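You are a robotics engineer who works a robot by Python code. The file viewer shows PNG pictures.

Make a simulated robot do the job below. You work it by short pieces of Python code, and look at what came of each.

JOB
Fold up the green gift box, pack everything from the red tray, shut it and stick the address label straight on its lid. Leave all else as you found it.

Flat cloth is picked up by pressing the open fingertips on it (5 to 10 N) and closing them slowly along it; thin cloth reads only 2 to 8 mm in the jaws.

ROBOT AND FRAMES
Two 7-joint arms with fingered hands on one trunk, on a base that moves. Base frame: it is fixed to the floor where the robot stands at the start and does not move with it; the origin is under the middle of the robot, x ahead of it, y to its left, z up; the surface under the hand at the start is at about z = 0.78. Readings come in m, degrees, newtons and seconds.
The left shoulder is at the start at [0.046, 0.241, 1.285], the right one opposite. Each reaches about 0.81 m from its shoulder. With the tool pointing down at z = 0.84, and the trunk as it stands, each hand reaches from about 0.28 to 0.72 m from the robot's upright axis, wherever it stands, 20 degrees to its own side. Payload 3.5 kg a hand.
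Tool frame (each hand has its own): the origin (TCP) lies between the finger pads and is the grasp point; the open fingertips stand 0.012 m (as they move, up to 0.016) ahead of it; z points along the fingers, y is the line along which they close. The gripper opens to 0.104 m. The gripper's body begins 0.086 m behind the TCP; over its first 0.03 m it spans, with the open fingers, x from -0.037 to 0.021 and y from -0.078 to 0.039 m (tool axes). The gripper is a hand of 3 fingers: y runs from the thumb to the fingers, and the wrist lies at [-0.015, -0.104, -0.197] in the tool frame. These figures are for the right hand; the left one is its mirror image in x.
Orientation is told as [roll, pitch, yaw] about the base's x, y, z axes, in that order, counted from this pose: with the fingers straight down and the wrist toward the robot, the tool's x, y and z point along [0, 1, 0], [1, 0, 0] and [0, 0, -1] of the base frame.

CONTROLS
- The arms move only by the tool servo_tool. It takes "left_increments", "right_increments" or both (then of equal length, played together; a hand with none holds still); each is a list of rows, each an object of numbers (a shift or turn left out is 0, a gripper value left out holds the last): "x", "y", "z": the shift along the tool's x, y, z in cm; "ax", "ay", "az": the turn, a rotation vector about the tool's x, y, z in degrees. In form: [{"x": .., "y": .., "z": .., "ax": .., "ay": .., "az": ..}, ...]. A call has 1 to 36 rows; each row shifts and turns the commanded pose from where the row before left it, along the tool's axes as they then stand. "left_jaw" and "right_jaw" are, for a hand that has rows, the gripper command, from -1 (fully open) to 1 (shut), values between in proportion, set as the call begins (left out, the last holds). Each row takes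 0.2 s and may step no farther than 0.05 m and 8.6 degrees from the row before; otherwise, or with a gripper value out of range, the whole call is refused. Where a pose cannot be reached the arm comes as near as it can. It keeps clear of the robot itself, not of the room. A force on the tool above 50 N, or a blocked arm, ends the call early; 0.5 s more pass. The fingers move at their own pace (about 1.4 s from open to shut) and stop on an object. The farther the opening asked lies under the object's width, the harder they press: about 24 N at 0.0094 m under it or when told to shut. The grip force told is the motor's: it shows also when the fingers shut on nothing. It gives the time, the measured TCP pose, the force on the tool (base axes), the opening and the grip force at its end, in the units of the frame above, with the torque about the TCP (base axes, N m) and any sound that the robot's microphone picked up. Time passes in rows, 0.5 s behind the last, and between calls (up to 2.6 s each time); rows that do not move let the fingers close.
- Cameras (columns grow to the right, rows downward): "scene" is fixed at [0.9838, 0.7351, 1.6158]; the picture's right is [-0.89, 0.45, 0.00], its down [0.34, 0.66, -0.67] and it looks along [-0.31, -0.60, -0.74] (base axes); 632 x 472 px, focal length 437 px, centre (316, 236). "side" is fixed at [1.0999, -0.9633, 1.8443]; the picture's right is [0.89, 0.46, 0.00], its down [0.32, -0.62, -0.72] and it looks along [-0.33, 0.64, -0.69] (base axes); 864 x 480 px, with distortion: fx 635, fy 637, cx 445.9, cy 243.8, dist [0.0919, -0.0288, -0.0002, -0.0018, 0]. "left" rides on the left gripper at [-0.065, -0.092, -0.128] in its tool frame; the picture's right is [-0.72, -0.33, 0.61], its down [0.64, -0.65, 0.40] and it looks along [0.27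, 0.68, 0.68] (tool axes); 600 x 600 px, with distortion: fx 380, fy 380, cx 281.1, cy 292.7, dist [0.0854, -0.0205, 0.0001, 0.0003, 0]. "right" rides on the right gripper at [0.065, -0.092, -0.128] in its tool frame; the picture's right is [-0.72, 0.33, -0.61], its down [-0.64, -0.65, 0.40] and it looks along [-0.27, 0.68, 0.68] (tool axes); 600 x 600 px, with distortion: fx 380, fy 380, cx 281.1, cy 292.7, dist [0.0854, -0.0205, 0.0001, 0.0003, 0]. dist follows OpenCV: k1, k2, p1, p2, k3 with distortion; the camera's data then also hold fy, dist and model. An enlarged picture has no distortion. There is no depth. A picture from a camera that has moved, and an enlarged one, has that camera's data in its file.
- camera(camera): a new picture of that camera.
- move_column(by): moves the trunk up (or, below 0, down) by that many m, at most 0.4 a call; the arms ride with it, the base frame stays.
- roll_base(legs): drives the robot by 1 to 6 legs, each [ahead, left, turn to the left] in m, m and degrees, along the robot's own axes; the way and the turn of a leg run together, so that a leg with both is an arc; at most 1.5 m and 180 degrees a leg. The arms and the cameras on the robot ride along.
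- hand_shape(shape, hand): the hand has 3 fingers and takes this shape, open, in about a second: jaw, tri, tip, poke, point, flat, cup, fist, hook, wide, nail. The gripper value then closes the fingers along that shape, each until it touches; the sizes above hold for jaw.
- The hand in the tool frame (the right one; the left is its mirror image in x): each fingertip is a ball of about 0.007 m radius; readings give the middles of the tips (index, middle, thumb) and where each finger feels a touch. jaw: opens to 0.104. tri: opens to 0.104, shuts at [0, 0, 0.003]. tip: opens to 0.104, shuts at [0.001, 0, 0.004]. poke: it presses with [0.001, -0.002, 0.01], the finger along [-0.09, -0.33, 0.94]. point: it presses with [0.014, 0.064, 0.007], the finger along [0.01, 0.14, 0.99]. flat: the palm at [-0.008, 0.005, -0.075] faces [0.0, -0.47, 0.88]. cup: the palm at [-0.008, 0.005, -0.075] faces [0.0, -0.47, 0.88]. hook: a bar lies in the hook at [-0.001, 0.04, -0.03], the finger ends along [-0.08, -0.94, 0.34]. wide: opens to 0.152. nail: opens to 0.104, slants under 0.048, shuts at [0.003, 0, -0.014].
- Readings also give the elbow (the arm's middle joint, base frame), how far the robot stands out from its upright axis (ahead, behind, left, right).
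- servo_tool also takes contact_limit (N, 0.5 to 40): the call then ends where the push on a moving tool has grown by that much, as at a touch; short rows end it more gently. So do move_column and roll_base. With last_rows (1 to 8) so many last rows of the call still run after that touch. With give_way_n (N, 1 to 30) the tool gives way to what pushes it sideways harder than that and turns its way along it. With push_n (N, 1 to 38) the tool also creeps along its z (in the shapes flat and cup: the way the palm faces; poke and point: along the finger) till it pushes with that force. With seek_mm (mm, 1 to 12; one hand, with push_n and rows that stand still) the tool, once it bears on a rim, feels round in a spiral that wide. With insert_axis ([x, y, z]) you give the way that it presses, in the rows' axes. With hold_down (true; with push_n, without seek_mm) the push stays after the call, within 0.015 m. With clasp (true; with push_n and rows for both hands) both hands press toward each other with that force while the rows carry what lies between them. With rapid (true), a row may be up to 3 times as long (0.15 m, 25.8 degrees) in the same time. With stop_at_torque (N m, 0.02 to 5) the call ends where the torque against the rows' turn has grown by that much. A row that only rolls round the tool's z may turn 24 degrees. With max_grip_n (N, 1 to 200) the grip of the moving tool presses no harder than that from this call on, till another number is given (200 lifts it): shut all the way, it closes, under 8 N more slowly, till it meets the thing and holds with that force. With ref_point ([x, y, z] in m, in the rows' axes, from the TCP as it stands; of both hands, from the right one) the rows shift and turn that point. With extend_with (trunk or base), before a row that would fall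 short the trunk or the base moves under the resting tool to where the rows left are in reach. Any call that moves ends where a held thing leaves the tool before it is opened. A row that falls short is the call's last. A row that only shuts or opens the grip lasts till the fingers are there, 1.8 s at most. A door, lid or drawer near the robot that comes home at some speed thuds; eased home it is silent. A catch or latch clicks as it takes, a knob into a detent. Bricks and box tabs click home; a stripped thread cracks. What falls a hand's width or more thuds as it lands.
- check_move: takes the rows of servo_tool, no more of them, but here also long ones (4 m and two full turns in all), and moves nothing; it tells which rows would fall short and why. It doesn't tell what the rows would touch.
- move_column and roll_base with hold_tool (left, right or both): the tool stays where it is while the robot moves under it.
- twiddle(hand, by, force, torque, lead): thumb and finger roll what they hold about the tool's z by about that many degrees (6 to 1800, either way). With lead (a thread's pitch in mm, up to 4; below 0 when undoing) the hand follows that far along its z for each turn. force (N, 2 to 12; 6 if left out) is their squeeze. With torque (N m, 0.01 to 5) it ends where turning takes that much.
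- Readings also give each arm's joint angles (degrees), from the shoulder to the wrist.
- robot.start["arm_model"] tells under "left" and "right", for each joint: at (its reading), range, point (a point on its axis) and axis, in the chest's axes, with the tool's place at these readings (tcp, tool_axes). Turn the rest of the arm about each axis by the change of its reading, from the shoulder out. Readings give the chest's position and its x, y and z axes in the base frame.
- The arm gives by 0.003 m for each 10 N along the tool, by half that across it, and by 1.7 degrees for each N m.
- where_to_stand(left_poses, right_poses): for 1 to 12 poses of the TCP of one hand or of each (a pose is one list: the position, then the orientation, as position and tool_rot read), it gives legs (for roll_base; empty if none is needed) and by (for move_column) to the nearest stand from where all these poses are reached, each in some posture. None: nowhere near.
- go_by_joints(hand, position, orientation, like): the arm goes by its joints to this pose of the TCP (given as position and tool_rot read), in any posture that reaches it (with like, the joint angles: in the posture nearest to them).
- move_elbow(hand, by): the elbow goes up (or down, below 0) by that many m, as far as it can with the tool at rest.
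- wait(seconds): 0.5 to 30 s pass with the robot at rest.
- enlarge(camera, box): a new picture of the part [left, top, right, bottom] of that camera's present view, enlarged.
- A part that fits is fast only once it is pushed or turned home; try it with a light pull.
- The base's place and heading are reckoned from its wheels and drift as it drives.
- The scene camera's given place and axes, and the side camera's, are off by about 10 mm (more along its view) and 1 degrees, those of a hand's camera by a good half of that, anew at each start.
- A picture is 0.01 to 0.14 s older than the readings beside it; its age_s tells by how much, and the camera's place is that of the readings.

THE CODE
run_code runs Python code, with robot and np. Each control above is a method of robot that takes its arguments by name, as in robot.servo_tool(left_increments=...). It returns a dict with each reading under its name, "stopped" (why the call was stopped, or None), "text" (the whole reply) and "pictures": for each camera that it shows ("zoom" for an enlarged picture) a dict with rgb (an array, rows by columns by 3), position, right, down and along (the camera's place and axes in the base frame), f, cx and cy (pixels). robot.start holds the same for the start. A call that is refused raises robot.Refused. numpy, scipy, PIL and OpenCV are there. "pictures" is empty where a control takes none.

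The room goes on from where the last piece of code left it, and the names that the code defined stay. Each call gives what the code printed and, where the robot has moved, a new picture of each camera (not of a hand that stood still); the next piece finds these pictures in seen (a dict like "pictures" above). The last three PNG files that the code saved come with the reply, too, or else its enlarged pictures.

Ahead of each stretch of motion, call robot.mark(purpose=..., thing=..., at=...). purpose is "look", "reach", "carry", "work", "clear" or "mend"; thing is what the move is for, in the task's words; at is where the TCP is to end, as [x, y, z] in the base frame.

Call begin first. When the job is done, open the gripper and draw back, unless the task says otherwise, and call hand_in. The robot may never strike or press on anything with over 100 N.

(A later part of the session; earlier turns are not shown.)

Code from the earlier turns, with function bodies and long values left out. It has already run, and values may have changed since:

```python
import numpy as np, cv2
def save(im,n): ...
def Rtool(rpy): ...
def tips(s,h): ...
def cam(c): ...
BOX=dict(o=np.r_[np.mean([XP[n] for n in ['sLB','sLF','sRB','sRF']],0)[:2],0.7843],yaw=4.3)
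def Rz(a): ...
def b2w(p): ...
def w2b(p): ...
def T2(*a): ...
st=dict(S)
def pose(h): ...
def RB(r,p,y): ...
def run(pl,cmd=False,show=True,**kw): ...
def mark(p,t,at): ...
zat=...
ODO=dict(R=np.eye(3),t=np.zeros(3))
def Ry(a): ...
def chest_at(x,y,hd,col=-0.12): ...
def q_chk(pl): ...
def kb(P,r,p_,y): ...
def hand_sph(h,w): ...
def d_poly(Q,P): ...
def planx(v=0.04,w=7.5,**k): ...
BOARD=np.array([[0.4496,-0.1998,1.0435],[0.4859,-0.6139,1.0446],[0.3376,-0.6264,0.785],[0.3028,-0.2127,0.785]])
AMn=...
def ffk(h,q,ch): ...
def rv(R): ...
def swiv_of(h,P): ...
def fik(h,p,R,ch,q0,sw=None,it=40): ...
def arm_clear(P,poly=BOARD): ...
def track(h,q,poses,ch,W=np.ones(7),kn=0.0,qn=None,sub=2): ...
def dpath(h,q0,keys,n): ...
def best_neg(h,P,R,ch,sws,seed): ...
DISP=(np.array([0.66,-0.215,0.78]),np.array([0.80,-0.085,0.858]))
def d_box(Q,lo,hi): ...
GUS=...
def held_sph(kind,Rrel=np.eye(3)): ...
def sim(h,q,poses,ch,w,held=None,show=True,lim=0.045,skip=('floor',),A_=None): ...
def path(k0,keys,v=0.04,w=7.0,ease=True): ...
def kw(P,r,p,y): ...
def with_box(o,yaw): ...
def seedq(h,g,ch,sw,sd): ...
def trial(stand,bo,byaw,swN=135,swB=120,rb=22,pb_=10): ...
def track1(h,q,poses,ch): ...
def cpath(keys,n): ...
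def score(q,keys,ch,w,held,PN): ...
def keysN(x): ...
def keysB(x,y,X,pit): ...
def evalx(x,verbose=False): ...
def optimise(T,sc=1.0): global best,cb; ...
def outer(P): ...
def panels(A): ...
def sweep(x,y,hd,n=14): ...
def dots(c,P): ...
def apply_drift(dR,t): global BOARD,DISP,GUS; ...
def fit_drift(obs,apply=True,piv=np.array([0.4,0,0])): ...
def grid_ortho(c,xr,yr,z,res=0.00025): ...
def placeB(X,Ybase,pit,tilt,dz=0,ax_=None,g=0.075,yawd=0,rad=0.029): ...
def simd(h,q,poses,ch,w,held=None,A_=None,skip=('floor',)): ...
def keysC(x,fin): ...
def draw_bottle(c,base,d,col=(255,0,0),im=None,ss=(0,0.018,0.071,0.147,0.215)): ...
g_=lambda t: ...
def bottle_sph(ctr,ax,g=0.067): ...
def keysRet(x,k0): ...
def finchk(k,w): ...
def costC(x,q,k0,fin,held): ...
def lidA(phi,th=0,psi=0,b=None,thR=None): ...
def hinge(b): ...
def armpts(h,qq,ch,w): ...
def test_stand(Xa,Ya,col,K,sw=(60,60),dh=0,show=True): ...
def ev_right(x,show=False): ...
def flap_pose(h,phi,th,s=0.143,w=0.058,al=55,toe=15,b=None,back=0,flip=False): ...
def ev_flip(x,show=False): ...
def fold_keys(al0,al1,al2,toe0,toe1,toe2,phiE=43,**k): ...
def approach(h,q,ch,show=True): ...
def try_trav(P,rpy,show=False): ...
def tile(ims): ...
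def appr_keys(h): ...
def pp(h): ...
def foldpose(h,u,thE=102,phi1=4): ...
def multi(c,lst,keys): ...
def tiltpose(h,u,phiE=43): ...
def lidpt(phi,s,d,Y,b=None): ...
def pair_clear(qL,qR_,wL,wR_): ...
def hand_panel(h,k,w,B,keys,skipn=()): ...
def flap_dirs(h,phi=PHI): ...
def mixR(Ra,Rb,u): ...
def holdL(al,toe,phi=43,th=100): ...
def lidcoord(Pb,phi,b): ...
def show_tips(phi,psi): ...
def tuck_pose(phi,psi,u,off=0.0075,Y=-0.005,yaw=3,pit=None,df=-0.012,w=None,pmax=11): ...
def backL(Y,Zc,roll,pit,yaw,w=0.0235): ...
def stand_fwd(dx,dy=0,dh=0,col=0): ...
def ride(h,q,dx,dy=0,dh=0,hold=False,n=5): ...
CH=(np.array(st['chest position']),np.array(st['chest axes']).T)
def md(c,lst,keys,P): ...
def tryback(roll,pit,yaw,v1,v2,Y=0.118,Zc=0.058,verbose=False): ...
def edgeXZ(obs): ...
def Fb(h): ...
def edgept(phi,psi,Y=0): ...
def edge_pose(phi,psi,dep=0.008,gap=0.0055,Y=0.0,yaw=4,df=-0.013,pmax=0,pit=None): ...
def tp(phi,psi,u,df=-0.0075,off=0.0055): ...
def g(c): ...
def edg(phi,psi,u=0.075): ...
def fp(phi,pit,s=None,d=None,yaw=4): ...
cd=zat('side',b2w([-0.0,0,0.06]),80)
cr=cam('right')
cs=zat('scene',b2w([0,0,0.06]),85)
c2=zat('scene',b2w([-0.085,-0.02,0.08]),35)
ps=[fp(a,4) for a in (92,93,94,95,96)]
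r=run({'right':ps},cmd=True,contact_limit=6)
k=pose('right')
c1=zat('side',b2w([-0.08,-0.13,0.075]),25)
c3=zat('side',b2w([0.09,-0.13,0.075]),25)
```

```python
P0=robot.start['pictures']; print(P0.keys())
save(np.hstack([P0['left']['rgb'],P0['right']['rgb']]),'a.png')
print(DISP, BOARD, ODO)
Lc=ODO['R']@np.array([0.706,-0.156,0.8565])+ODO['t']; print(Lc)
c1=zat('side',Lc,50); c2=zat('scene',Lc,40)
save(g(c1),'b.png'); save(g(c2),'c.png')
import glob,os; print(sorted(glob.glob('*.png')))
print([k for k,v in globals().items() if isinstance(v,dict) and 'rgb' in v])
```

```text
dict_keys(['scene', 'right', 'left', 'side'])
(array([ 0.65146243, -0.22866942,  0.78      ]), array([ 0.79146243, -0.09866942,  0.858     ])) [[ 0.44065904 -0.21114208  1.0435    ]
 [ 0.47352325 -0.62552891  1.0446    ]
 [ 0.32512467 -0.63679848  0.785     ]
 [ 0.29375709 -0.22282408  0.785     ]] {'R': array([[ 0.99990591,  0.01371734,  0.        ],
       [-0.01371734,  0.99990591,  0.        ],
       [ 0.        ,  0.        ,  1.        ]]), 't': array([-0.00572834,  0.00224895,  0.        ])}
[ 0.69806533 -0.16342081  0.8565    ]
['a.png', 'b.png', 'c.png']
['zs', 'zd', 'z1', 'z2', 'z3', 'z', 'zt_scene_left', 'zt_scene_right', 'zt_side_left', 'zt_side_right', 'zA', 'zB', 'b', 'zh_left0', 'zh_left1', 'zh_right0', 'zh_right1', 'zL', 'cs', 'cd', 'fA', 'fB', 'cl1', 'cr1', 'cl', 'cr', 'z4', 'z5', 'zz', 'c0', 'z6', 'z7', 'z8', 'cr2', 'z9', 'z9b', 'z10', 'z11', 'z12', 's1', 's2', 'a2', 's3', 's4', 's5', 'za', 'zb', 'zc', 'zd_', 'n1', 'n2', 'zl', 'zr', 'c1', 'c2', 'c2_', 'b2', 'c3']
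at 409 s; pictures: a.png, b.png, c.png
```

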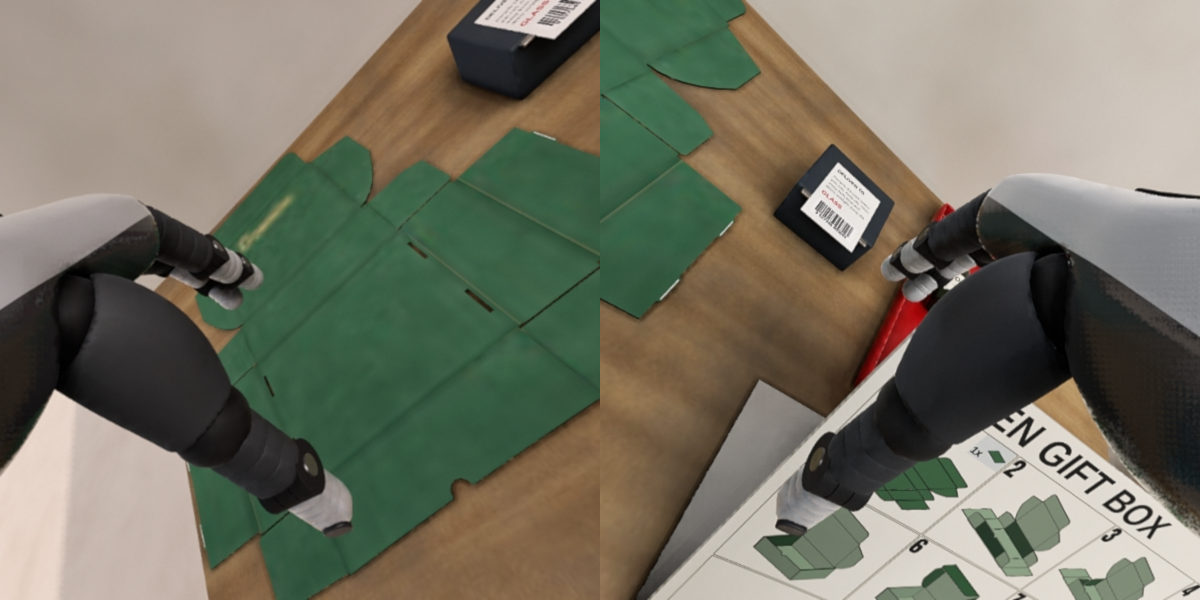

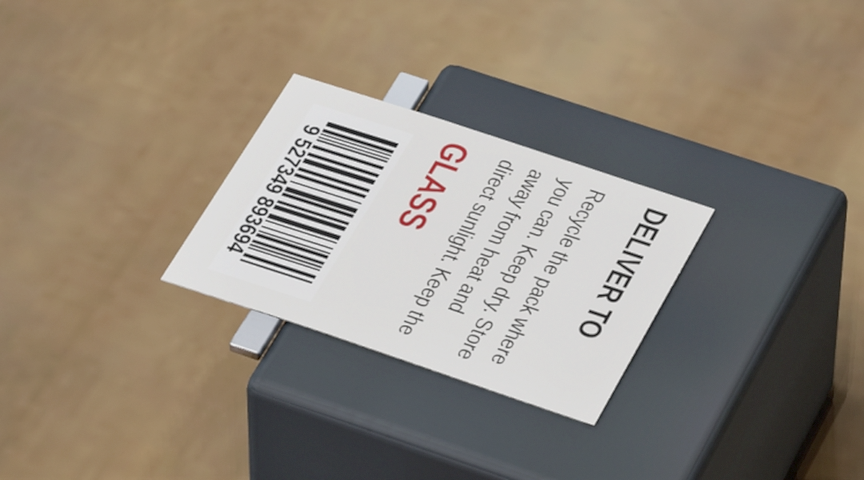

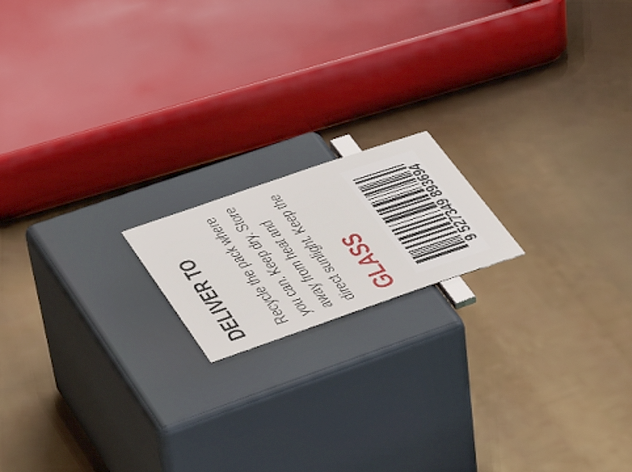

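```python
names=[k for k,v in globals().items() if isinstance(v,dict) and 'rgb' in v]
ims=[]
for n in names:
    im=cv2.resize(globals()[n]['rgb'],(200,150)).copy(); cv2.putText(im,n,(2,14),0,0.5,(255,255,0),1); ims.append(im)
while len(ims)%7: ims.append(np.zeros_like(ims[0]))
save(np.vstack([np.hstack(ims[i:i+7]) for i in range(0,len(ims),7)]),'a.png')
```

```text
at 409 s; pictures: a.png
```

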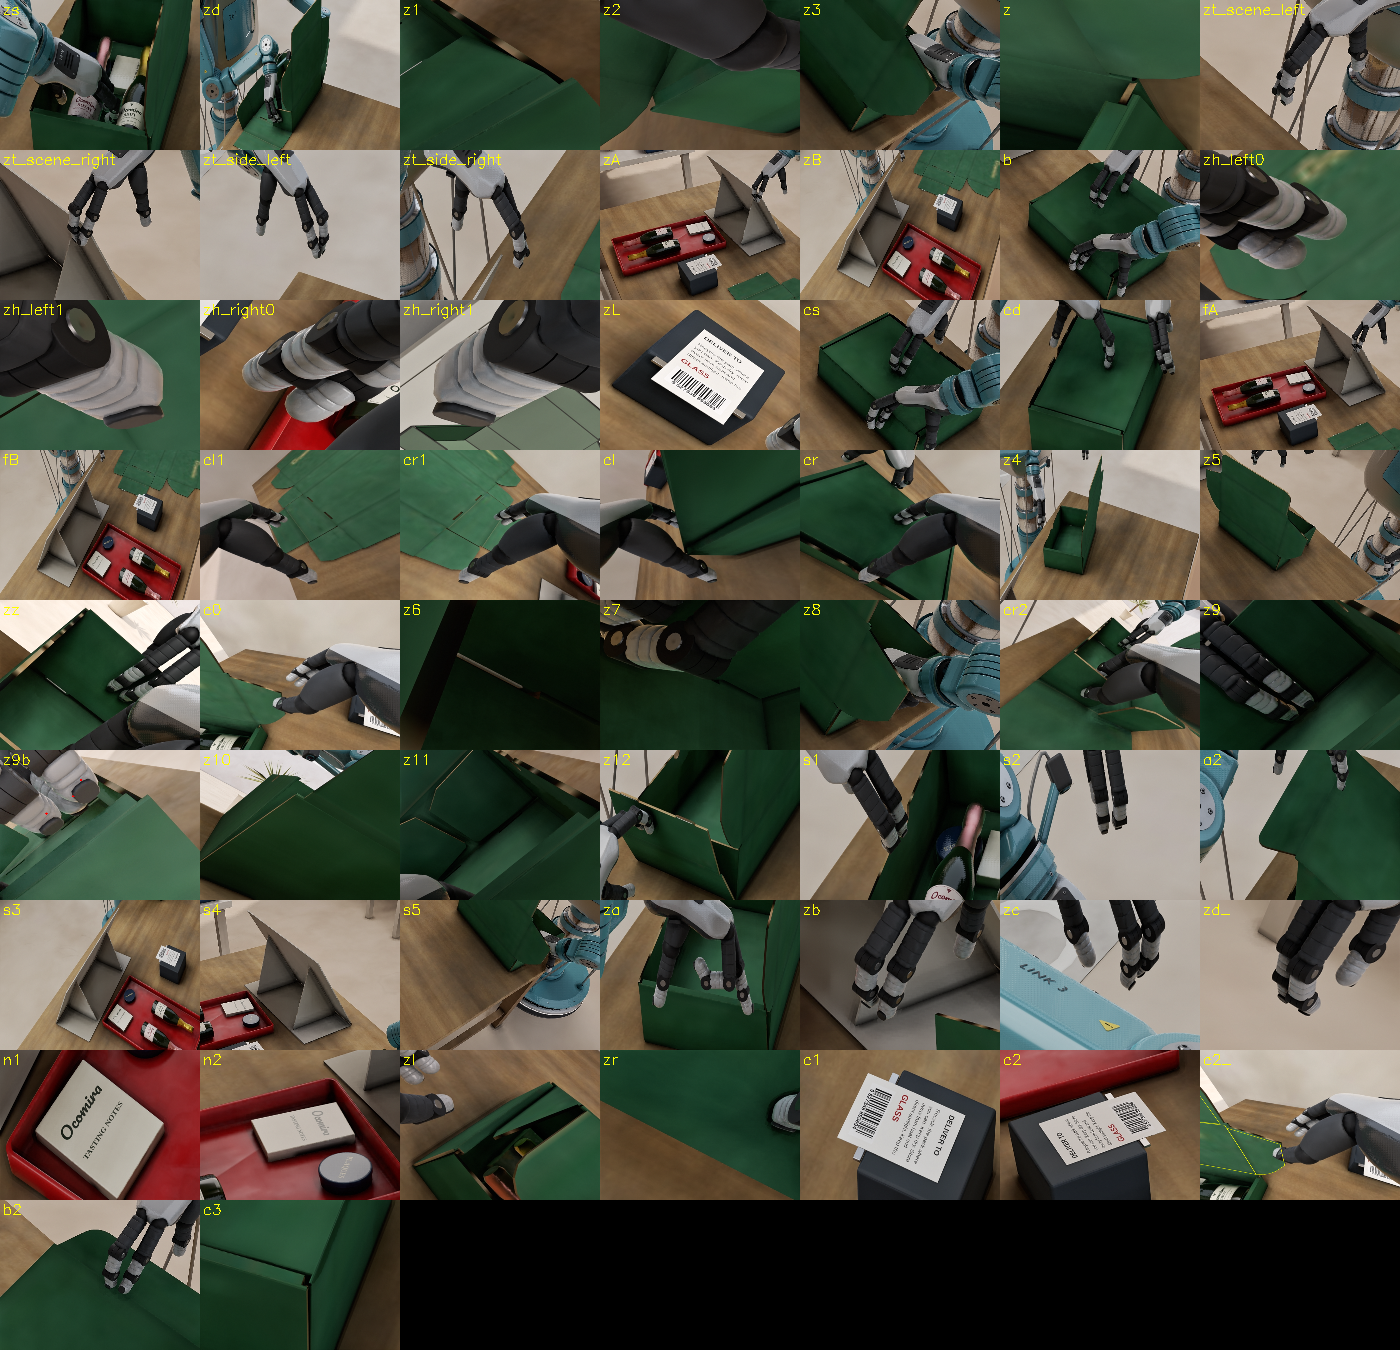

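```python
cS=zat('side',Lc,50); cC=zat('scene',Lc,40)
obs={'NL':((294,73),(525,254)),'NR':((161,279),(428,131)),'FR':((595,425),(121,231)),'FL':((715,209),(213,362)),'bLn':((402,72),(476,296)),'bLf':((430,80),(455,305)),'bRn':((230,345),(350,135)),'bRf':((260,353),(331,138))}
for k_,(a,b_) in obs.items(): print(k_,T2((cS,*a),(cC,*b_)))
print(GUS, CH, st['chest position'], st['chest axes'], st['stands out'], st['robot x, y, heading'], st['trunk travel left (down, up)'])
```

```text
NL [ 0.64018536 -0.12689454  0.85603976]
NR [ 0.6422281  -0.2025989   0.85613728]
FR [ 0.75596452 -0.19955131  0.85746033]
FL [ 0.75323477 -0.12363279  0.85694828]
bLn [ 0.66400749 -0.11467467  0.8561187 ]
bLf [ 0.67169351 -0.11403872  0.85595665]
bRn [ 0.66678163 -0.2137404   0.85572564]
bRf [ 0.67429642 -0.21358707  0.85688585]
[array([[ 0.30546484, -0.28222322,  0.785     ],
       [ 0.48059152, -0.26767522,  0.785     ],
       [ 0.415544  , -0.27313591,  0.975     ]]), array([[ 0.32803384, -0.5754205 ,  0.785     ],
       [ 0.50515216, -0.56188905,  0.785     ],
       [ 0.44011293, -0.56634977,  0.975     ]])] (array([0.0117, 0.0865, 1.2905]), array([[ 0.9707, -0.2303,  0.0677],
       [ 0.2298,  0.9731,  0.0162],
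       [-0.0696, -0.0001,  0.9976]])) [0.013, 0.0872, 1.291] [[0.9707, 0.2297, -0.0699], [-0.2303, 0.9731, 0.0001], [0.068, 0.0159, 0.9976]] [0.606, 0.24, 0.402, 0.341] [-0.0067, 0.0778, 13.2] [-0.384, 0.37]
at 409 s; pictures: 885_zoom.png, 886_zoom.png
```

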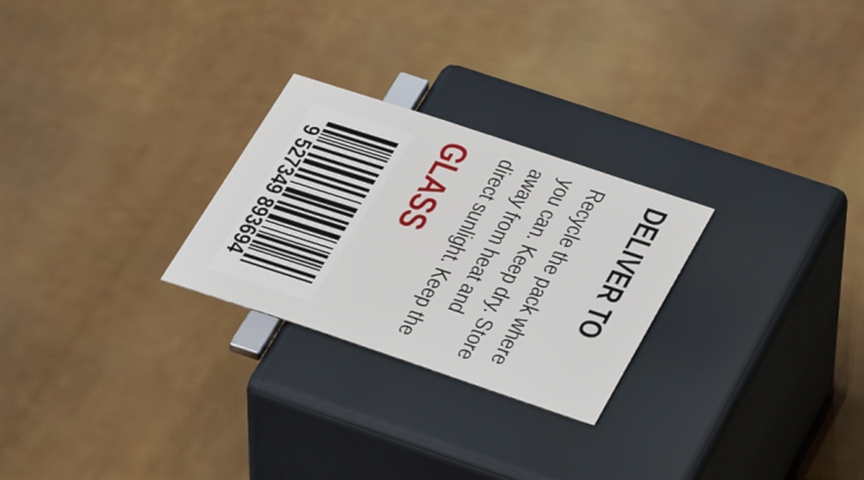

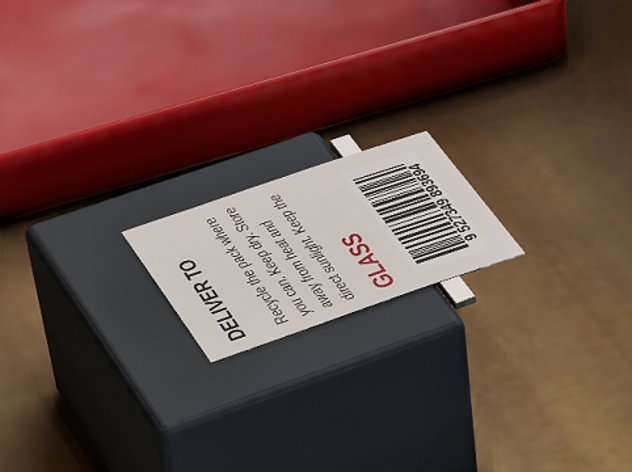

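```python
LN=np.array([0.6412,-0.16475,0.8562]); LYAW=1.6; RL=Rz(LYAW)
def kl(dx,dy,dz,pit,yaw,roll=0): return (LN+RL@np.array([dx,dy,dz]),Rtool([roll,pit,LYAW+yaw]))
Ac=lidA(91.3,90,92)
BOXSOLID=(np.array([-0.1,-0.152,-0.003]),np.array([0.104,0.152,0.084]))
def clear(h,q,ch,w):
    Q,r_,nm,P=armpts(h,q,ch,w); nm=np.array(nm); o={}
    for n,d in (('board',d_poly(Q,BOARD)-r_),('gus',d_poly(Q,GUS[0])-r_),('box',d_box(w2b(Q),*BOXSOLID)-r_),('table',np.where(Q[:,0]>0.27,Q[:,2]-0.783-r_,1))):
        o[n]='%.0f %s'%(d.min()*1000,nm[d.argmin()])
    return o,np.linalg.norm(P[5]-P[1])
CH=(np.array(st['chest position']),np.array(st['chest axes']).T)
qR=np.array(st['right_joint angles']); k0=pose('right')
for pit in(-55,-60,-65):
  for yaw in(-5,-12,-20):
    kk=kl(0.012,0.01,0,pit,yaw)
    ps=path(k0,[(k0[0]+[0.02,-0.02,0.06],RB(0,-10,0)),(np.array([0.58,-0.08,0.95]),Rtool([0,-45,-15])),kk],v=0.04,w=7)
    o=track('right',qR,ps,CH,sub=1); q=o[-1][0]
    c_,d_=clear('right',q,CH,0.03); print(pit,yaw,q.round(0),'err %.3f d %.3f sw %.0f'%(o[-1][2],d_,swiv_of('right',o[-1][1])),c_)
print(AMn['right']['lo'],AMn['right']['hi'])
```

```text
-55 -5 [ 45.  39. -94.  60. -56. -66. 146.] err 0.000 d 0.532 sw 105 {'board': '-18 fore', 'gus': '34 fore', 'box': '86 cam', 'table': '46 th'}
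-55 -12 [ 45.  36. -92.  59. -49. -70. 140.] err 0.000 d 0.533 sw 100 {'board': '-5 fore', 'gus': '53 fore', 'box': '68 cam', 'table': '46 th'}
-55 -20 [ 45.  31. -90.  57. -43. -75. 136.] err 0.000 d 0.538 sw 95 {'board': '16 fore', 'gus': '72 fore', 'box': '50 cam', 'table': '46 th'}
-60 -5 [ 44.  35. -95.  53. -60. -70. 151.] err 0.000 d 0.546 sw 106 {'board': '-18 fore', 'gus': '39 fore', 'box': '86 cam', 'table': '31 cam'}
-60 -12 [ 44.  32. -93.  52. -54. -73. 146.] err 0.000 d 0.546 sw 101 {'board': '-1 fore', 'gus': '59 fore', 'box': '68 cam', 'table': '31 cam'}
-60 -20 [ 44.  27. -91.  49. -48. -78. 141.] err 0.000 d 0.552 sw 96 {'board': '23 fore', 'gus': '79 fore', 'box': '50 cam', 'table': '31 cam'}
-65 -5 [ 43.  30. -96.  43. -63. -73. 157.] err 0.000 d 0.561 sw 108 {'board': '-14 fore', 'gus': '46 fore', 'box': '86 cam', 'table': '15 fore'}
-65 -12 [ 43.  27. -94.  42. -57. -76. 151.] err 0.000 d 0.562 sw 102 {'board': '7 fore', 'gus': '67 fore', 'box': '69 cam', 'table': '15 fore'}
-65 -20 [ 43.  22. -92.  38. -51. -79. 146.] err 0.000 d 0.567 sw 97 {'board': '32 fore', 'gus': '91 fore', 'box': '51 cam', 'table': '15 fore'}
[ -66.  -23. -147.    2. -164. -115. -172.] [170. 147. 147. 144. 164. 115. 172.]
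at 409 s; pictures: none, as the robot has not moved
```

```python
print('now sw',swiv_of('right',ffk('right',qR,CH)[2]))
for pit,yaw in((-58,-10),(-58,-20),(-58,-28)):
    kk=kl(0.012,0.01,0,pit,yaw); q=np.array([44,27,-91,49,-48,-78,141.])
    for sw in(100,80,60,40,20,0):
        q,e,P=fik('right',*kk,CH,q,sw=sw); c_,d_=clear('right',q,CH,0.03); print(pit,yaw,sw,q.round(0),'err %.3f d %.3f'%(e,d_),c_)
```

```text
now sw 56.278355433985986
-58 -10 100 [ 43.  34. -90.  56. -55. -70. 144.] err 0.000 d 0.540 {'board': '-8 fore', 'gus': '50 fore', 'box': '73 cam', 'table': '37 cam'}
-58 -10 80 [ 32.  33. -67.  56. -71. -61. 139.] err 0.000 d 0.540 {'board': '-4 fore', 'gus': '53 fore', 'box': '73 cam', 'table': '37 cam'}
-58 -10 60 [ 24.  28. -45.  56. -87. -52. 137.] err 0.000 d 0.540 {'board': '4 fore', 'gus': '60 fore', 'box': '73 cam', 'table': '37 cam'}
-58 -10 40 [  18.   20.  -24.   56. -106.  -42.  139.] err 0.000 d 0.540 {'board': '12 fore', 'gus': '72 fore', 'box': '73 cam', 'table': '37 cam'}
-58 -10 20 [  16.   12.   -6.   56. -129.  -34.  146.] err 0.000 d 0.540 {'board': '22 fore', 'gus': '82 fore', 'box': '73 cam', 'table': '37 cam'}
-58 -10 0 [  16.    3.   12.   56. -160.  -28.  161.] err 0.000 d 0.540 {'board': '32 fore', 'gus': '86 wrist', 'box': '73 cam', 'table': '37 cam'}
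-58 -20 100 [ 47.  29. -96.  52. -42. -78. 140.] err 0.000 d 0.546 {'board': '21 fore', 'gus': '76 fore', 'box': '50 cam', 'table': '37 cam'}
-58 -20 80 [ 37.  28. -73.  52. -58. -71. 134.] err 0.000 d 0.546 {'board': '21 fore', 'gus': '78 fore', 'box': '50 cam', 'table': '37 cam'}
-58 -20 60 [ 29.  24. -51.  52. -75. -63. 130.] err 0.000 d 0.546 {'board': '27 fore', 'gus': '87 fore', 'box': '50 cam', 'table': '37 cam'}
-58 -20 40 [ 23.  18. -31.  52. -92. -54. 129.] err 0.000 d 0.546 {'board': '37 fore', 'gus': '97 fore', 'box': '50 cam', 'table': '37 cam'}
-58 -20 20 [  19.   10.  -12.   52. -111.  -45.  131.] err 0.000 d 0.546 {'board': '50 fore', 'gus': '110 fore', 'box': '50 cam', 'table': '37 cam'}
-58 -20 0 [  19.    2.    6.   52. -135.  -37.  139.] err 0.000 d 0.546 {'board': '63 fore', 'gus': '116 wrist', 'box': '50 cam', 'table': '37 cam'}
-58 -28 100 [ 49.  23. -99.  47. -32. -83. 139.] err 0.000 d 0.555 {'board': '41 fore', 'gus': '100 fore', 'box': '34 cam', 'table': '37 cam'}
-58 -28 80 [ 41.  23. -78.  47. -50. -78. 132.] err 0.000 d 0.555 {'board': '42 fore', 'gus': '100 fore', 'box': '34 cam', 'table': '37 cam'}
-58 -28 60 [ 33.  20. -56.  47. -67. -71. 128.] err 0.000 d 0.555 {'board': '48 fore', 'gus': '106 fore', 'box': '34 cam', 'table': '37 cam'}
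-58 -28 40 [ 27.  15. -36.  47. -84. -63. 126.] err 0.000 d 0.555 {'board': '59 fore', 'gus': '117 fore', 'box': '34 cam', 'table': '37 cam'}
-58 -28 20 [  24.    8.  -17.   47. -103.  -55.  126.] err 0.000 d 0.555 {'board': '70 fore', 'gus': '131 fore', 'box': '34 cam', 'table': '37 cam'}
-58 -28 0 [  23.    1.    2.   47. -123.  -47.  130.] err 0.000 d 0.555 {'board': '83 fore', 'gus': '138 wrist', 'box': '34 cam', 'table': '37 cam'}
at 409 s; pictures: none, as the robot has not moved
```

```python
DEL=25.; ZL=0.0812; XF=0.062
def place(al,delta=DEL,dy=0.012,dx=0.012,up=0.0,back=0.0):
    Rl=Rz(BOX['yaw'])@Ry(al); P=b2w([XF-back,0,ZL+up])+Rl@np.array([-(0.1135-dx),dy,0])
    return (P,Rl@Rz(-delta)@Rtool([0,-90,0]))
print(Ry(30)@[1,0,0])
for al in (30,22,18):
    k=place(al); Hs,r_,nm=hand_sph('right',0.0); Q=w2b(k[0]+Hs@k[1].T); d=d_box(Q,*BOXSOLID)-r_
    print(al,w2b(k[0]).round(3),'wrist',w2b(k[0]+k[1]@[-0.015,-0.104,-0.197]).round(3),'box clr %.0f %s'%(d.min()*1000,nm[d.argmin()]))
res=[]
qL=np.array(st['left_joint angles'])
for x in(-0.06,-0.10,-0.14):
  for y in(0.15,0.22,0.30,0.38):
    for hd in(-15,0,13):
        ch=chest_at(x,y,hd,0); kk=place(22)
        q,e,P=fik('right',*kk,ch,[40,10,-60,90,-20,-90,120],sw=55)
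        kL=kb([0.05,0,0.092],0,-15,-65); q2,e2,P2=fik('left',*kL,ch,qL,sw=55)
        wr=Rz(-hd)@(P[5]-[x,y,0]); el=Rz(-hd)@(P[3]-[x,y,0])
        if e<0.002 and e2<0.002: print(x,y,hd,'R',q.round(0),'wr',wr.round(2),'el',el.round(2),'L',q2.round(0),'%.3f'%np.linalg.norm(P2[5]-P2[1]))
```

```text
[ 0.8660254  0.        -0.5      ]
30 [-0.026  0.012  0.132] wrist [-0.238  0.082  0.134] box clr 24 thP
22 [-0.032  0.012  0.119] wrist [-0.242  0.082  0.092] box clr 4 thP
18 [-0.035  0.012  0.113] wrist [-0.243  0.082  0.071] box clr -7 thP
-0.06 0.15 0 R [  36.  -13. -103.   48.  -62. -103.  109.] wr [0.24 0.08 0.88] el [ 0.19 -0.15  1.04] L [ 45.  23. -57.  75.  68. -37. -29.] 0.496
-0.06 0.15 13 R [  36.   -1.  -98.   61.  -62. -113.  104.] wr [0.25 0.02 0.88] el [ 0.2  -0.21  1.03] L [ 55.   4. -66.  53.  83. -37. -46.] 0.545
-0.06 0.22 -15 R [  35.  -10. -104.   52.  -70.  -92.  111.] wr [0.23 0.07 0.88] el [ 0.19 -0.16  1.03] L [ 35.  32. -50.  89.  48. -37.  -5.] 0.456
-0.06 0.22 0 R [  35.    3.  -99.   66.  -68. -103.  105.] wr [0.24 0.01 0.88] el [ 0.2  -0.23  1.02] L [ 50.  14. -64.  69.  61. -34. -19.] 0.511
-0.06 0.22 13 R [  32.   13.  -95.   76.  -68. -112.  102.] wr [ 0.24 -0.05  0.88] el [ 0.19 -0.28  1.02] L [ 57.  -6. -71.  45.  81. -33. -42.] 0.559
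-0.06 0.3 -15 R [ 35.   5. -97.  68. -76. -88. 109.] wr [ 0.25 -0.01  0.88] el [ 0.2  -0.24  1.02] L [ 45.  22. -60.  80.  39. -35.   7.] 0.483
-0.06 0.3 0 R [ 30.  17. -91.  79. -76. -98. 105.] wr [ 0.24 -0.07  0.88] el [ 0.18 -0.3   1.02] L [ 54.   2. -70.  57.  57. -30. -12.] 0.538
-0.06 0.38 -15 R [ 30.  18. -85.  76. -85. -79. 112.] wr [ 0.27 -0.08  0.88] el [ 0.18 -0.31  1.02] L [ 52.   9. -67.  65.  36. -32.  14.] 0.521
-0.06 0.38 0 R [ 20.  29. -75.  86. -85. -87. 109.] wr [ 0.24 -0.15  0.88] el [ 0.13 -0.36  1.02] L [ 59. -17. -74.  30.  68. -24. -22.] 0.575
-0.1 0.15 0 R [ 37. -17. -98.  36. -64. -95. 114.] wr [0.28 0.08 0.88] el [ 0.19 -0.13  1.05] L [ 51.  17. -58.  60.  79. -37. -41.] 0.531
-0.1 0.15 13 R [  36.   -1.  -93.   55.  -63. -105.  107.] wr [0.29 0.01 0.88] el [ 0.2  -0.2   1.03] L [ 63.  -9. -65.  22. 103. -40. -72.] 0.581
-0.1 0.22 -15 R [  36.  -16. -100.   39.  -71.  -85.  117.] wr [0.27 0.08 0.88] el [ 0.19 -0.13  1.04] L [ 41.  29. -50.  78.  57. -35. -15.] 0.488
-0.1 0.22 0 R [ 36.   0. -94.  59. -69. -96. 108.] wr [0.28 0.01 0.88] el [ 0.2  -0.21  1.03] L [ 55.   8. -63.  53.  74. -33. -34.] 0.545
-0.1 0.3 -15 R [ 36.   1. -92.  58. -77. -82. 114.] wr [0.29 0.   0.88] el [ 0.2  -0.22  1.03] L [ 49.  19. -59.  68.  50. -32.  -5.] 0.514
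-0.1 0.3 0 R [ 31.  15. -86.  73. -76. -91. 108.] wr [ 0.28 -0.07  0.88] el [ 0.18 -0.29  1.02] L [ 59.  -7. -68.  36.  78. -28. -36.] 0.570
-0.1 0.38 -15 R [ 32.  13. -82.  67. -85. -74. 116.] wr [ 0.31 -0.07  0.88] el [ 0.19 -0.28  1.02] L [ 56.   5. -65.  50.  50. -28.  -2.] 0.549
-0.14 0.22 0 R [ 37.  -3. -89.  49. -70. -89. 113.] wr [0.32 0.01 0.88] el [ 0.21 -0.19  1.04] L [ 62.  -3. -62.  25.  97. -34. -61.] 0.579
-0.14 0.3 -15 R [ 38.  -6. -89.  45. -79. -76. 120.] wr [0.33 0.01 0.88] el [ 0.21 -0.18  1.04] L [ 54.  14. -58.  52.  65. -30. -22.] 0.546
-0.14 0.38 -15 R [ 36.   7. -79.  56. -86. -70. 121.] wr [ 0.35 -0.06  0.88] el [ 0.21 -0.25  1.03] L [ 63.  -5. -63.  24.  80. -24. -36.] 0.579
at 409 s; pictures: none, as the robot has not moved
```

```python
kR0=pose('right'); kL0=pose('left'); PR=w2b(kR0[0]); PL=w2b(kL0[0])
keysR=[(b2w(PR+[0,0,0.02]),kR0[1]),kb(PR+[0.015,-0.025,0.07],0,-6,0)]
keysL=[(b2w(PL+[0.012,0,0.012]),kL0[1]),(b2w(PL+[0.014,0.005,0.06]),kL0[1]),kb([0.11,0.13,0.18],8,-8,-70)]
pl=planx(v=0.022,w=5,left=keysL,right=keysR); print(len(pl['left']),q_chk(pl))
for k in pl['left']: print(hand_panel('left',k,0.104,Ac,['b','lid','oL']))
```

```text
6 every row is in reach
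b 16 idx, lid 16 idx, oL 19 thP
b 24 idx, lid 24 idx, oL 28 th
b 39 idx, lid 38 idx, oL 43 th
b 66 th, lid 65 idx, oL 62 th
b 82 th, lid 85 idx, oL 77 th
b 91 th, lid 94 th, oL 87 th
at 409 s; pictures: scene, side
```

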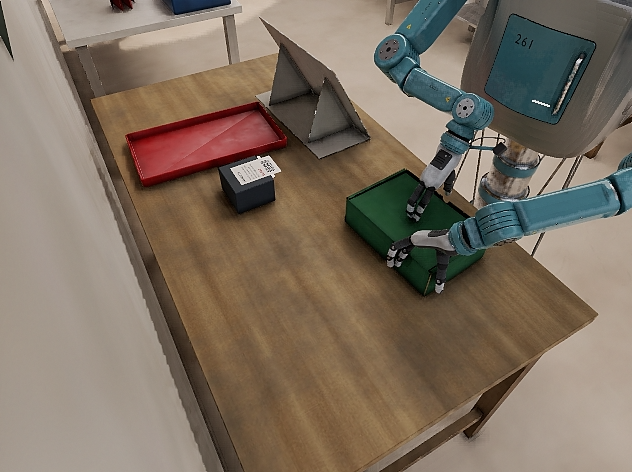

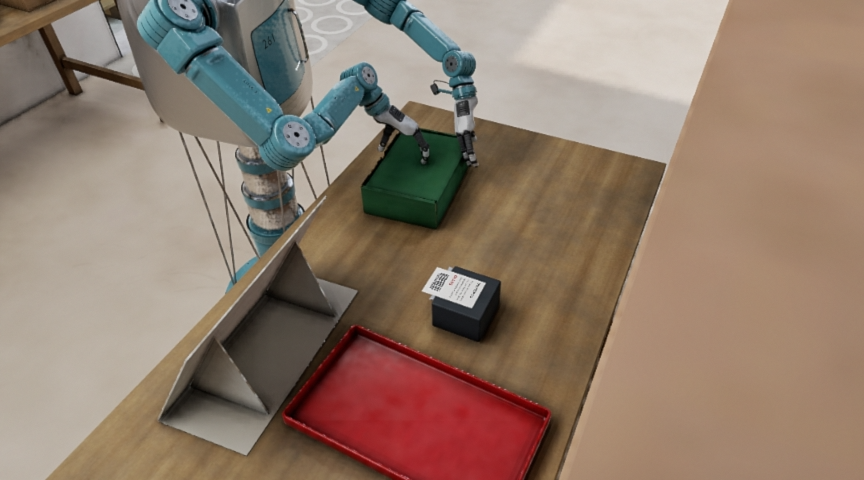

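```python
pl=planx(v=0.016,w=4,left=keysL,right=keysR)
mark('clear','green gift box',pl['right'][-1][0])
r=run(pl)
c1=zat('side',b2w([-0.08,-0.13,0.075]),25); c2=zat('side',b2w([0,0,0.06]),80); c3=zat('scene',b2w([0,0,0.06]),85)
save(g(c1),'a.png'); save(g(c2),'b.png'); save(g(c3),'c.png')
```

```text
t 411.1 stopped: None
  left [0.522, 0.3249, 0.9629] box [0.1096 0.1312 0.1786] [8.1, -8.1, -62.4] F [-0.5, -0.4, -0.5] w 0.0978 g 0.0 q [62.8, 30.7, -63.4, 70.7, 91.3, -52.5, -54.2]
  right [0.4082, 0.1549, 0.9493] box [-0.0263 -0.0217  0.165 ] [-0.2, -5.1, 7.8] F [-0.2, 0.0, 0.2] w 0.1015 g 0.2 q [52.6, 17.2, -79.0, 113.6, 9.2, -101.7, 84.5]
   left joints allow a turn about the tool's z of [40.0, -190.0]
   right joints allow a turn about the tool's z of [20.0, -250.0]
at 411 s; pictures: scene, right, left, side, a.png, b.png, c.png
```

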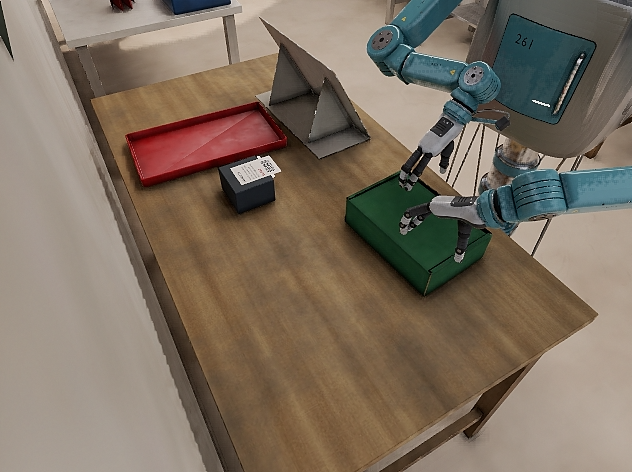

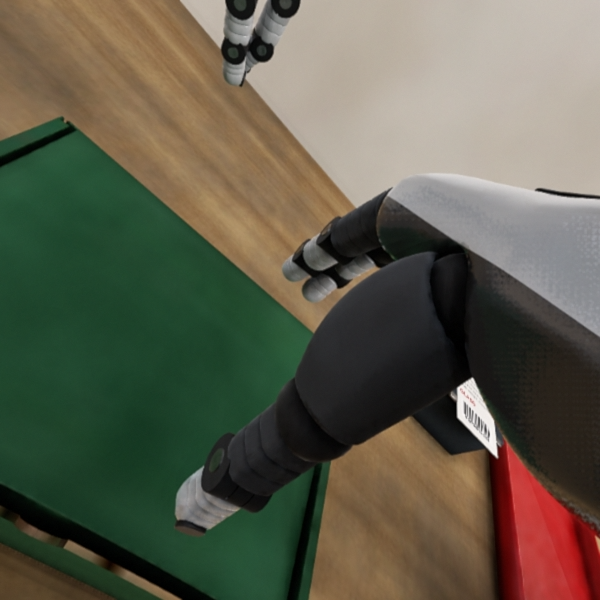

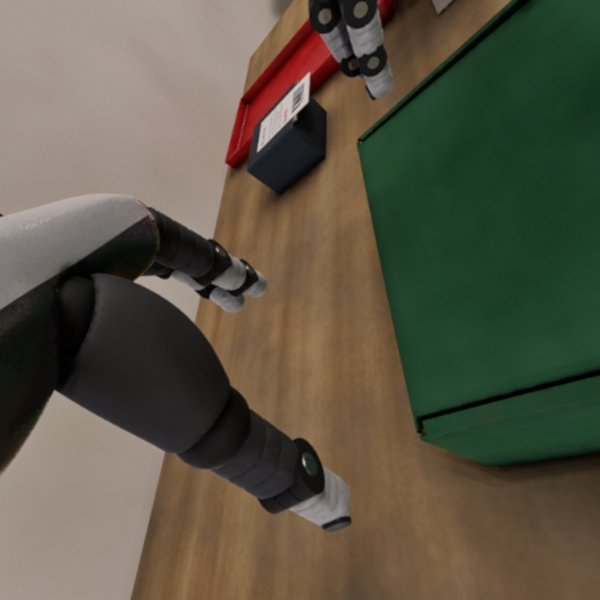

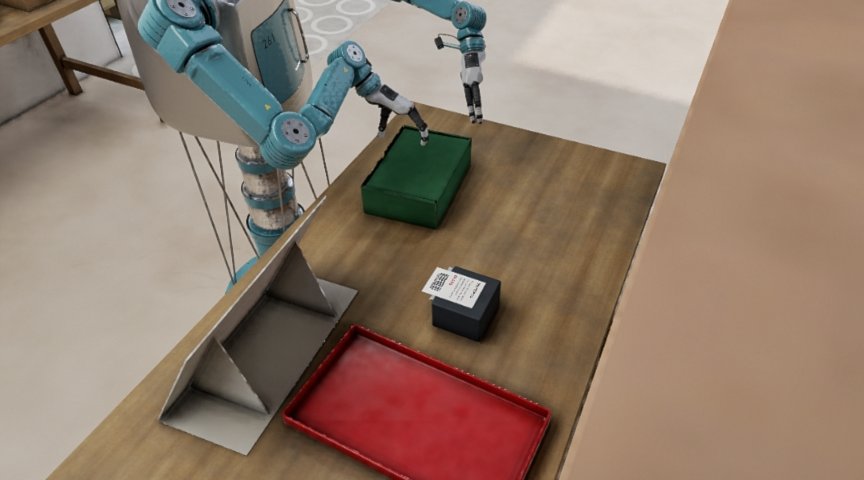

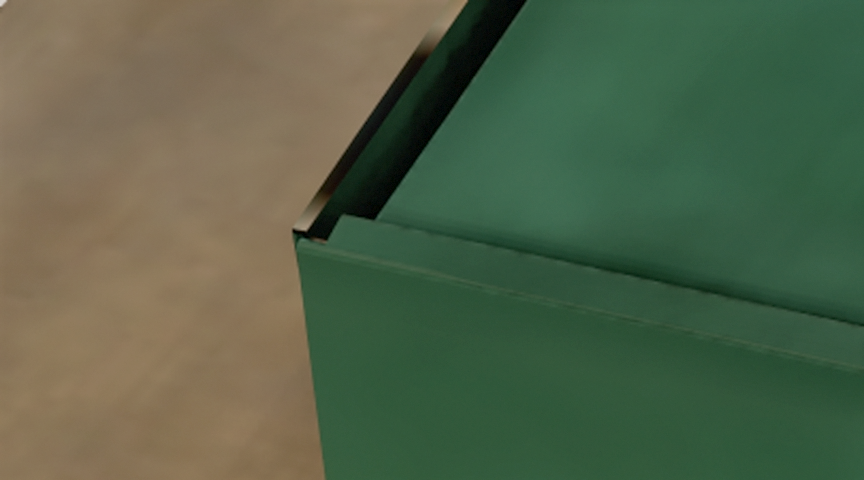

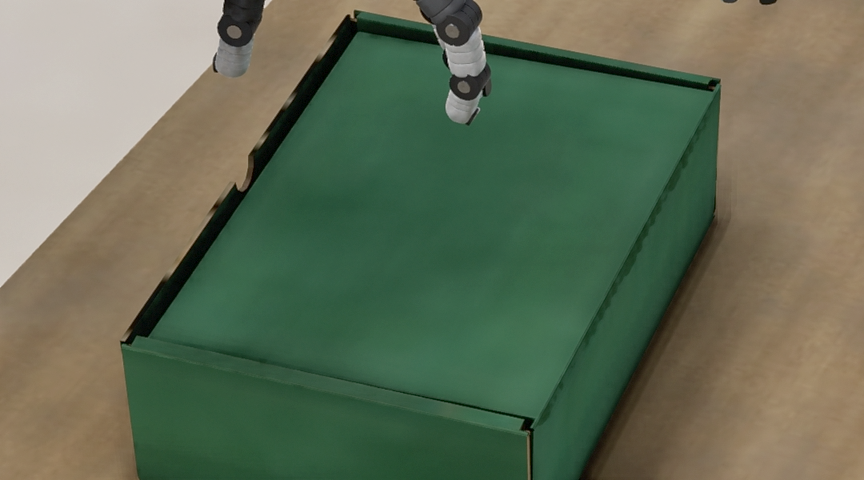

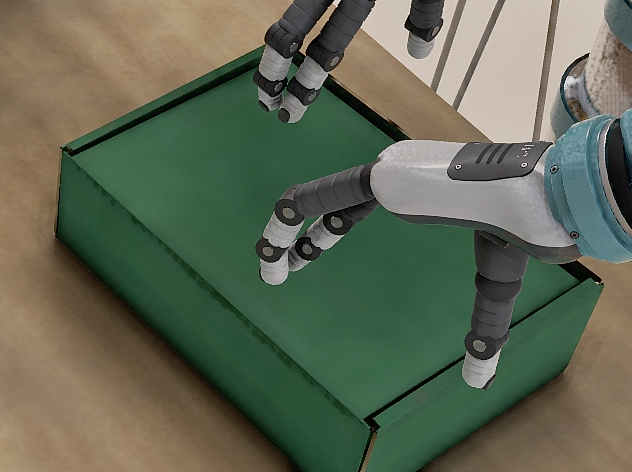

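```python
CH=(np.array(st['chest position']),np.array(st['chest axes']).T)
kG=kl(0.013,0.013,0,-60,-25); kP=kl(-0.028,0.028,0.012,-58,-25)
kR0=pose('right'); qR=np.array(st['right_joint angles'])
keys=[(np.array([0.50,0.03,0.975]),Rtool([0,-25,-12])),(np.array([0.575,-0.095,0.925]),Rtool([0,-47,-23])),kP]
ps=path(kR0,keys,v=0.032,w=6); print(len(ps),q_chk({'right':ps}))
o=track('right',qR,ps+[kG],CH,sub=1)
for (q,P,e),k in zip(o,ps+[kG]): print(k[0].round(3),q.round(0),'sw %.0f'%swiv_of('right',P),clear('right',q,CH,0.05)[0],pair_clear(st['left_joint angles'],q,0.1,0.1))
```

```text
13 every row is in reach
[0.417 0.143 0.955] [  53.   19.  -79.  114.    8. -102.   85.] sw 59 {'board': '82 upper', 'gus': '135 upper', 'box': '73 th', 'table': '158 th'} 114 idxP/idxP
[0.429 0.129 0.961] [  53.   21.  -79.  116.    6. -103.   86.] sw 60 {'board': '79 upper', 'gus': '130 upper', 'box': '77 th', 'table': '162 th'} 124 idxP/idxP
[0.443 0.11  0.967] [  53.   23.  -79.  117.    3. -104.   88.] sw 61 {'board': '77 upper', 'gus': '126 upper', 'box': '81 th', 'table': '167 th'} 141 idxP/idxP
[0.462 0.084 0.972] [  53.   26.  -80.  118.   -1. -105.   90.] sw 63 {'board': '76 upper', 'gus': '121 upper', 'box': '84 th', 'table': '169 th'} 167 idxP/idxP
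[0.485 0.053 0.975] [  53.   30.  -80.  117.   -6. -105.   93.] sw 66 {'board': '79 upper', 'gus': '118 upper', 'box': '84 th', 'table': '170 th'} 195 palm/cam
[0.509 0.016 0.974] [  52.   34.  -81.  116.  -11. -105.   96.] sw 69 {'board': '86 upper', 'gus': '117 upper', 'box': '82 th', 'table': '166 th'} 191 idxP/cam
[ 0.531 -0.022  0.964] [  51.   37.  -84.  113.  -18. -102.  100.] sw 73 {'board': '94 fore', 'gus': '120 upper', 'box': '84 th', 'table': '154 th'} 196 idxP/cam
[ 0.551 -0.058  0.948] [  49.   40.  -86.  107.  -25. -100.  105.] sw 77 {'board': '87 fore', 'gus': '122 upper', 'box': '95 thP', 'table': '135 th'} 209 idxP/cam
[ 0.569 -0.087  0.931] [ 47.  39. -87.  98. -30. -98. 111.] sw 80 {'board': '73 fore', 'gus': '114 fore', 'box': '64 cam', 'table': '115 th'} 223 idx/cam
[ 0.585 -0.108  0.913] [ 46.  38. -88.  89. -35. -95. 117.] sw 84 {'board': '60 fore', 'gus': '104 fore', 'box': '33 cam', 'table': '96 th'} 237 idx/cam
[ 0.597 -0.122  0.895] [ 45.  36. -89.  81. -38. -93. 122.] sw 87 {'board': '50 fore', 'gus': '97 fore', 'box': '13 cam', 'table': '77 th'} 252 idx/cam
[ 0.606 -0.131  0.881] [ 44.  34. -90.  73. -40. -91. 127.] sw 88 {'board': '44 fore', 'gus': '94 fore', 'box': '10 cam', 'table': '62 th'} 264 idx/cam
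[ 0.612 -0.138  0.868] [ 43.  31. -91.  65. -42. -89. 131.] sw 90 {'board': '41 fore', 'gus': '94 fore', 'box': '17 cam', 'table': '49 th'} 275 idx/cam
[ 0.654 -0.151  0.856] [ 45.  23. -91.  45. -43. -80. 139.] sw 93 {'board': '38 fore', 'gus': '97 fore', 'box': '37 cam', 'table': '31 cam'} 290 idx/cam
at 411 s; pictures: scene, side
```

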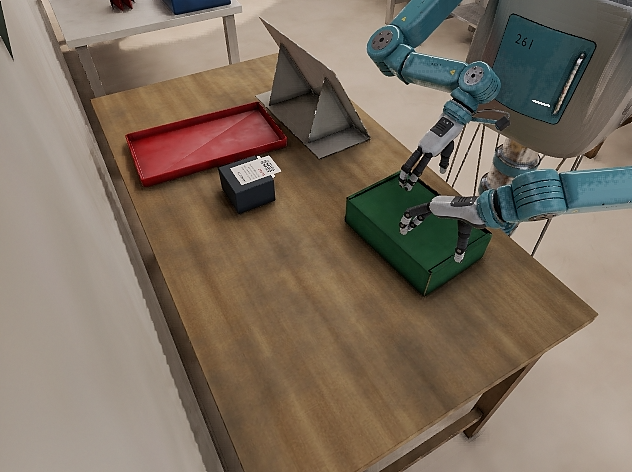

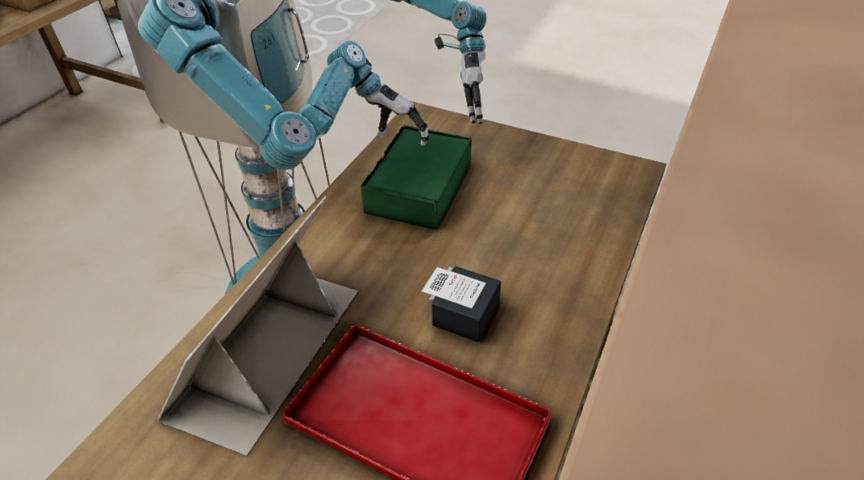

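```python
kG=kl(0.013,0.011,0,-60,-23); kP=kl(-0.022,0.011,0.004,-59,-22); kH=kl(-0.04,0.022,0.045,-52,-21)
keys=[(np.array([0.50,0.02,0.975]),Rtool([0,-24,-11])),(np.array([0.572,-0.105,0.94]),Rtool([0,-43,-18])),kH]
ps=path(kR0,keys,v=0.034,w=6.5); ps2=path(kH,[kP,kG],v=0.012,w=4); print(len(ps),q_chk({'right':ps+ps2}))
o=track('right',qR,ps+ps2,CH,sub=1)
for (q,P,e),k in list(zip(o,ps+ps2))[6:]: print(k[0].round(3),q.round(0),'sw %.0f'%swiv_of('right',P),clear('right',q,CH,0.04)[0])
```

```text
12 every row is in reach
[ 0.534 -0.04   0.966] [ 50.  42. -82. 115. -17. -98. 100.] sw 75 {'board': '97 fore', 'gus': '130 upper', 'box': '100 th', 'table': '158 th'}
[ 0.554 -0.075  0.954] [ 48.  45. -84. 111. -23. -94. 105.] sw 80 {'board': '86 fore', 'gus': '127 fore', 'box': '107 cam', 'table': '144 th'}
[ 0.571 -0.103  0.941] [ 47.  46. -85. 104. -29. -91. 110.] sw 84 {'board': '70 fore', 'gus': '114 fore', 'box': '82 cam', 'table': '130 th'}
[ 0.584 -0.123  0.927] [ 46.  46. -86.  98. -34. -89. 115.] sw 87 {'board': '55 fore', 'gus': '100 fore', 'box': '62 cam', 'table': '114 th'}
[ 0.593 -0.135  0.913] [ 45.  44. -87.  91. -37. -88. 119.] sw 89 {'board': '44 fore', 'gus': '90 fore', 'box': '48 cam', 'table': '100 th'}
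[ 0.601 -0.144  0.901] [ 44.  43. -88.  86. -40. -87. 122.] sw 90 {'board': '35 fore', 'gus': '83 fore', 'box': '42 cam', 'table': '87 th'}
[ 0.601 -0.146  0.895] [ 43.  42. -88.  83. -41. -87. 124.] sw 91 {'board': '33 fore', 'gus': '81 fore', 'box': '39 cam', 'table': '81 th'}
[ 0.603 -0.148  0.885] [ 42.  40. -89.  79. -42. -86. 126.] sw 91 {'board': '30 fore', 'gus': '80 fore', 'box': '36 cam', 'table': '70 th'}
[ 0.609 -0.152  0.871] [ 42.  37. -89.  72. -44. -86. 130.] sw 92 {'board': '26 fore', 'gus': '78 fore', 'box': '38 cam', 'table': '56 th'}
[ 0.621 -0.154  0.859] [ 41.  32. -90.  61. -47. -84. 135.] sw 93 {'board': '25 fore', 'gus': '80 fore', 'box': '41 cam', 'table': '37 cam'}
[ 0.637 -0.154  0.857] [ 42.  29. -89.  54. -47. -82. 137.] sw 93 {'board': '28 fore', 'gus': '83 fore', 'box': '42 cam', 'table': '33 cam'}
[ 0.647 -0.154  0.856] [ 43.  27. -89.  50. -47. -80. 138.] sw 92 {'board': '30 fore', 'gus': '86 fore', 'box': '43 cam', 'table': '32 cam'}
[ 0.654 -0.153  0.856] [ 44.  25. -89.  46. -47. -79. 139.] sw 92 {'board': '31 fore', 'gus': '89 fore', 'box': '43 cam', 'table': '31 cam'}
at 411 s; pictures: scene, side
```

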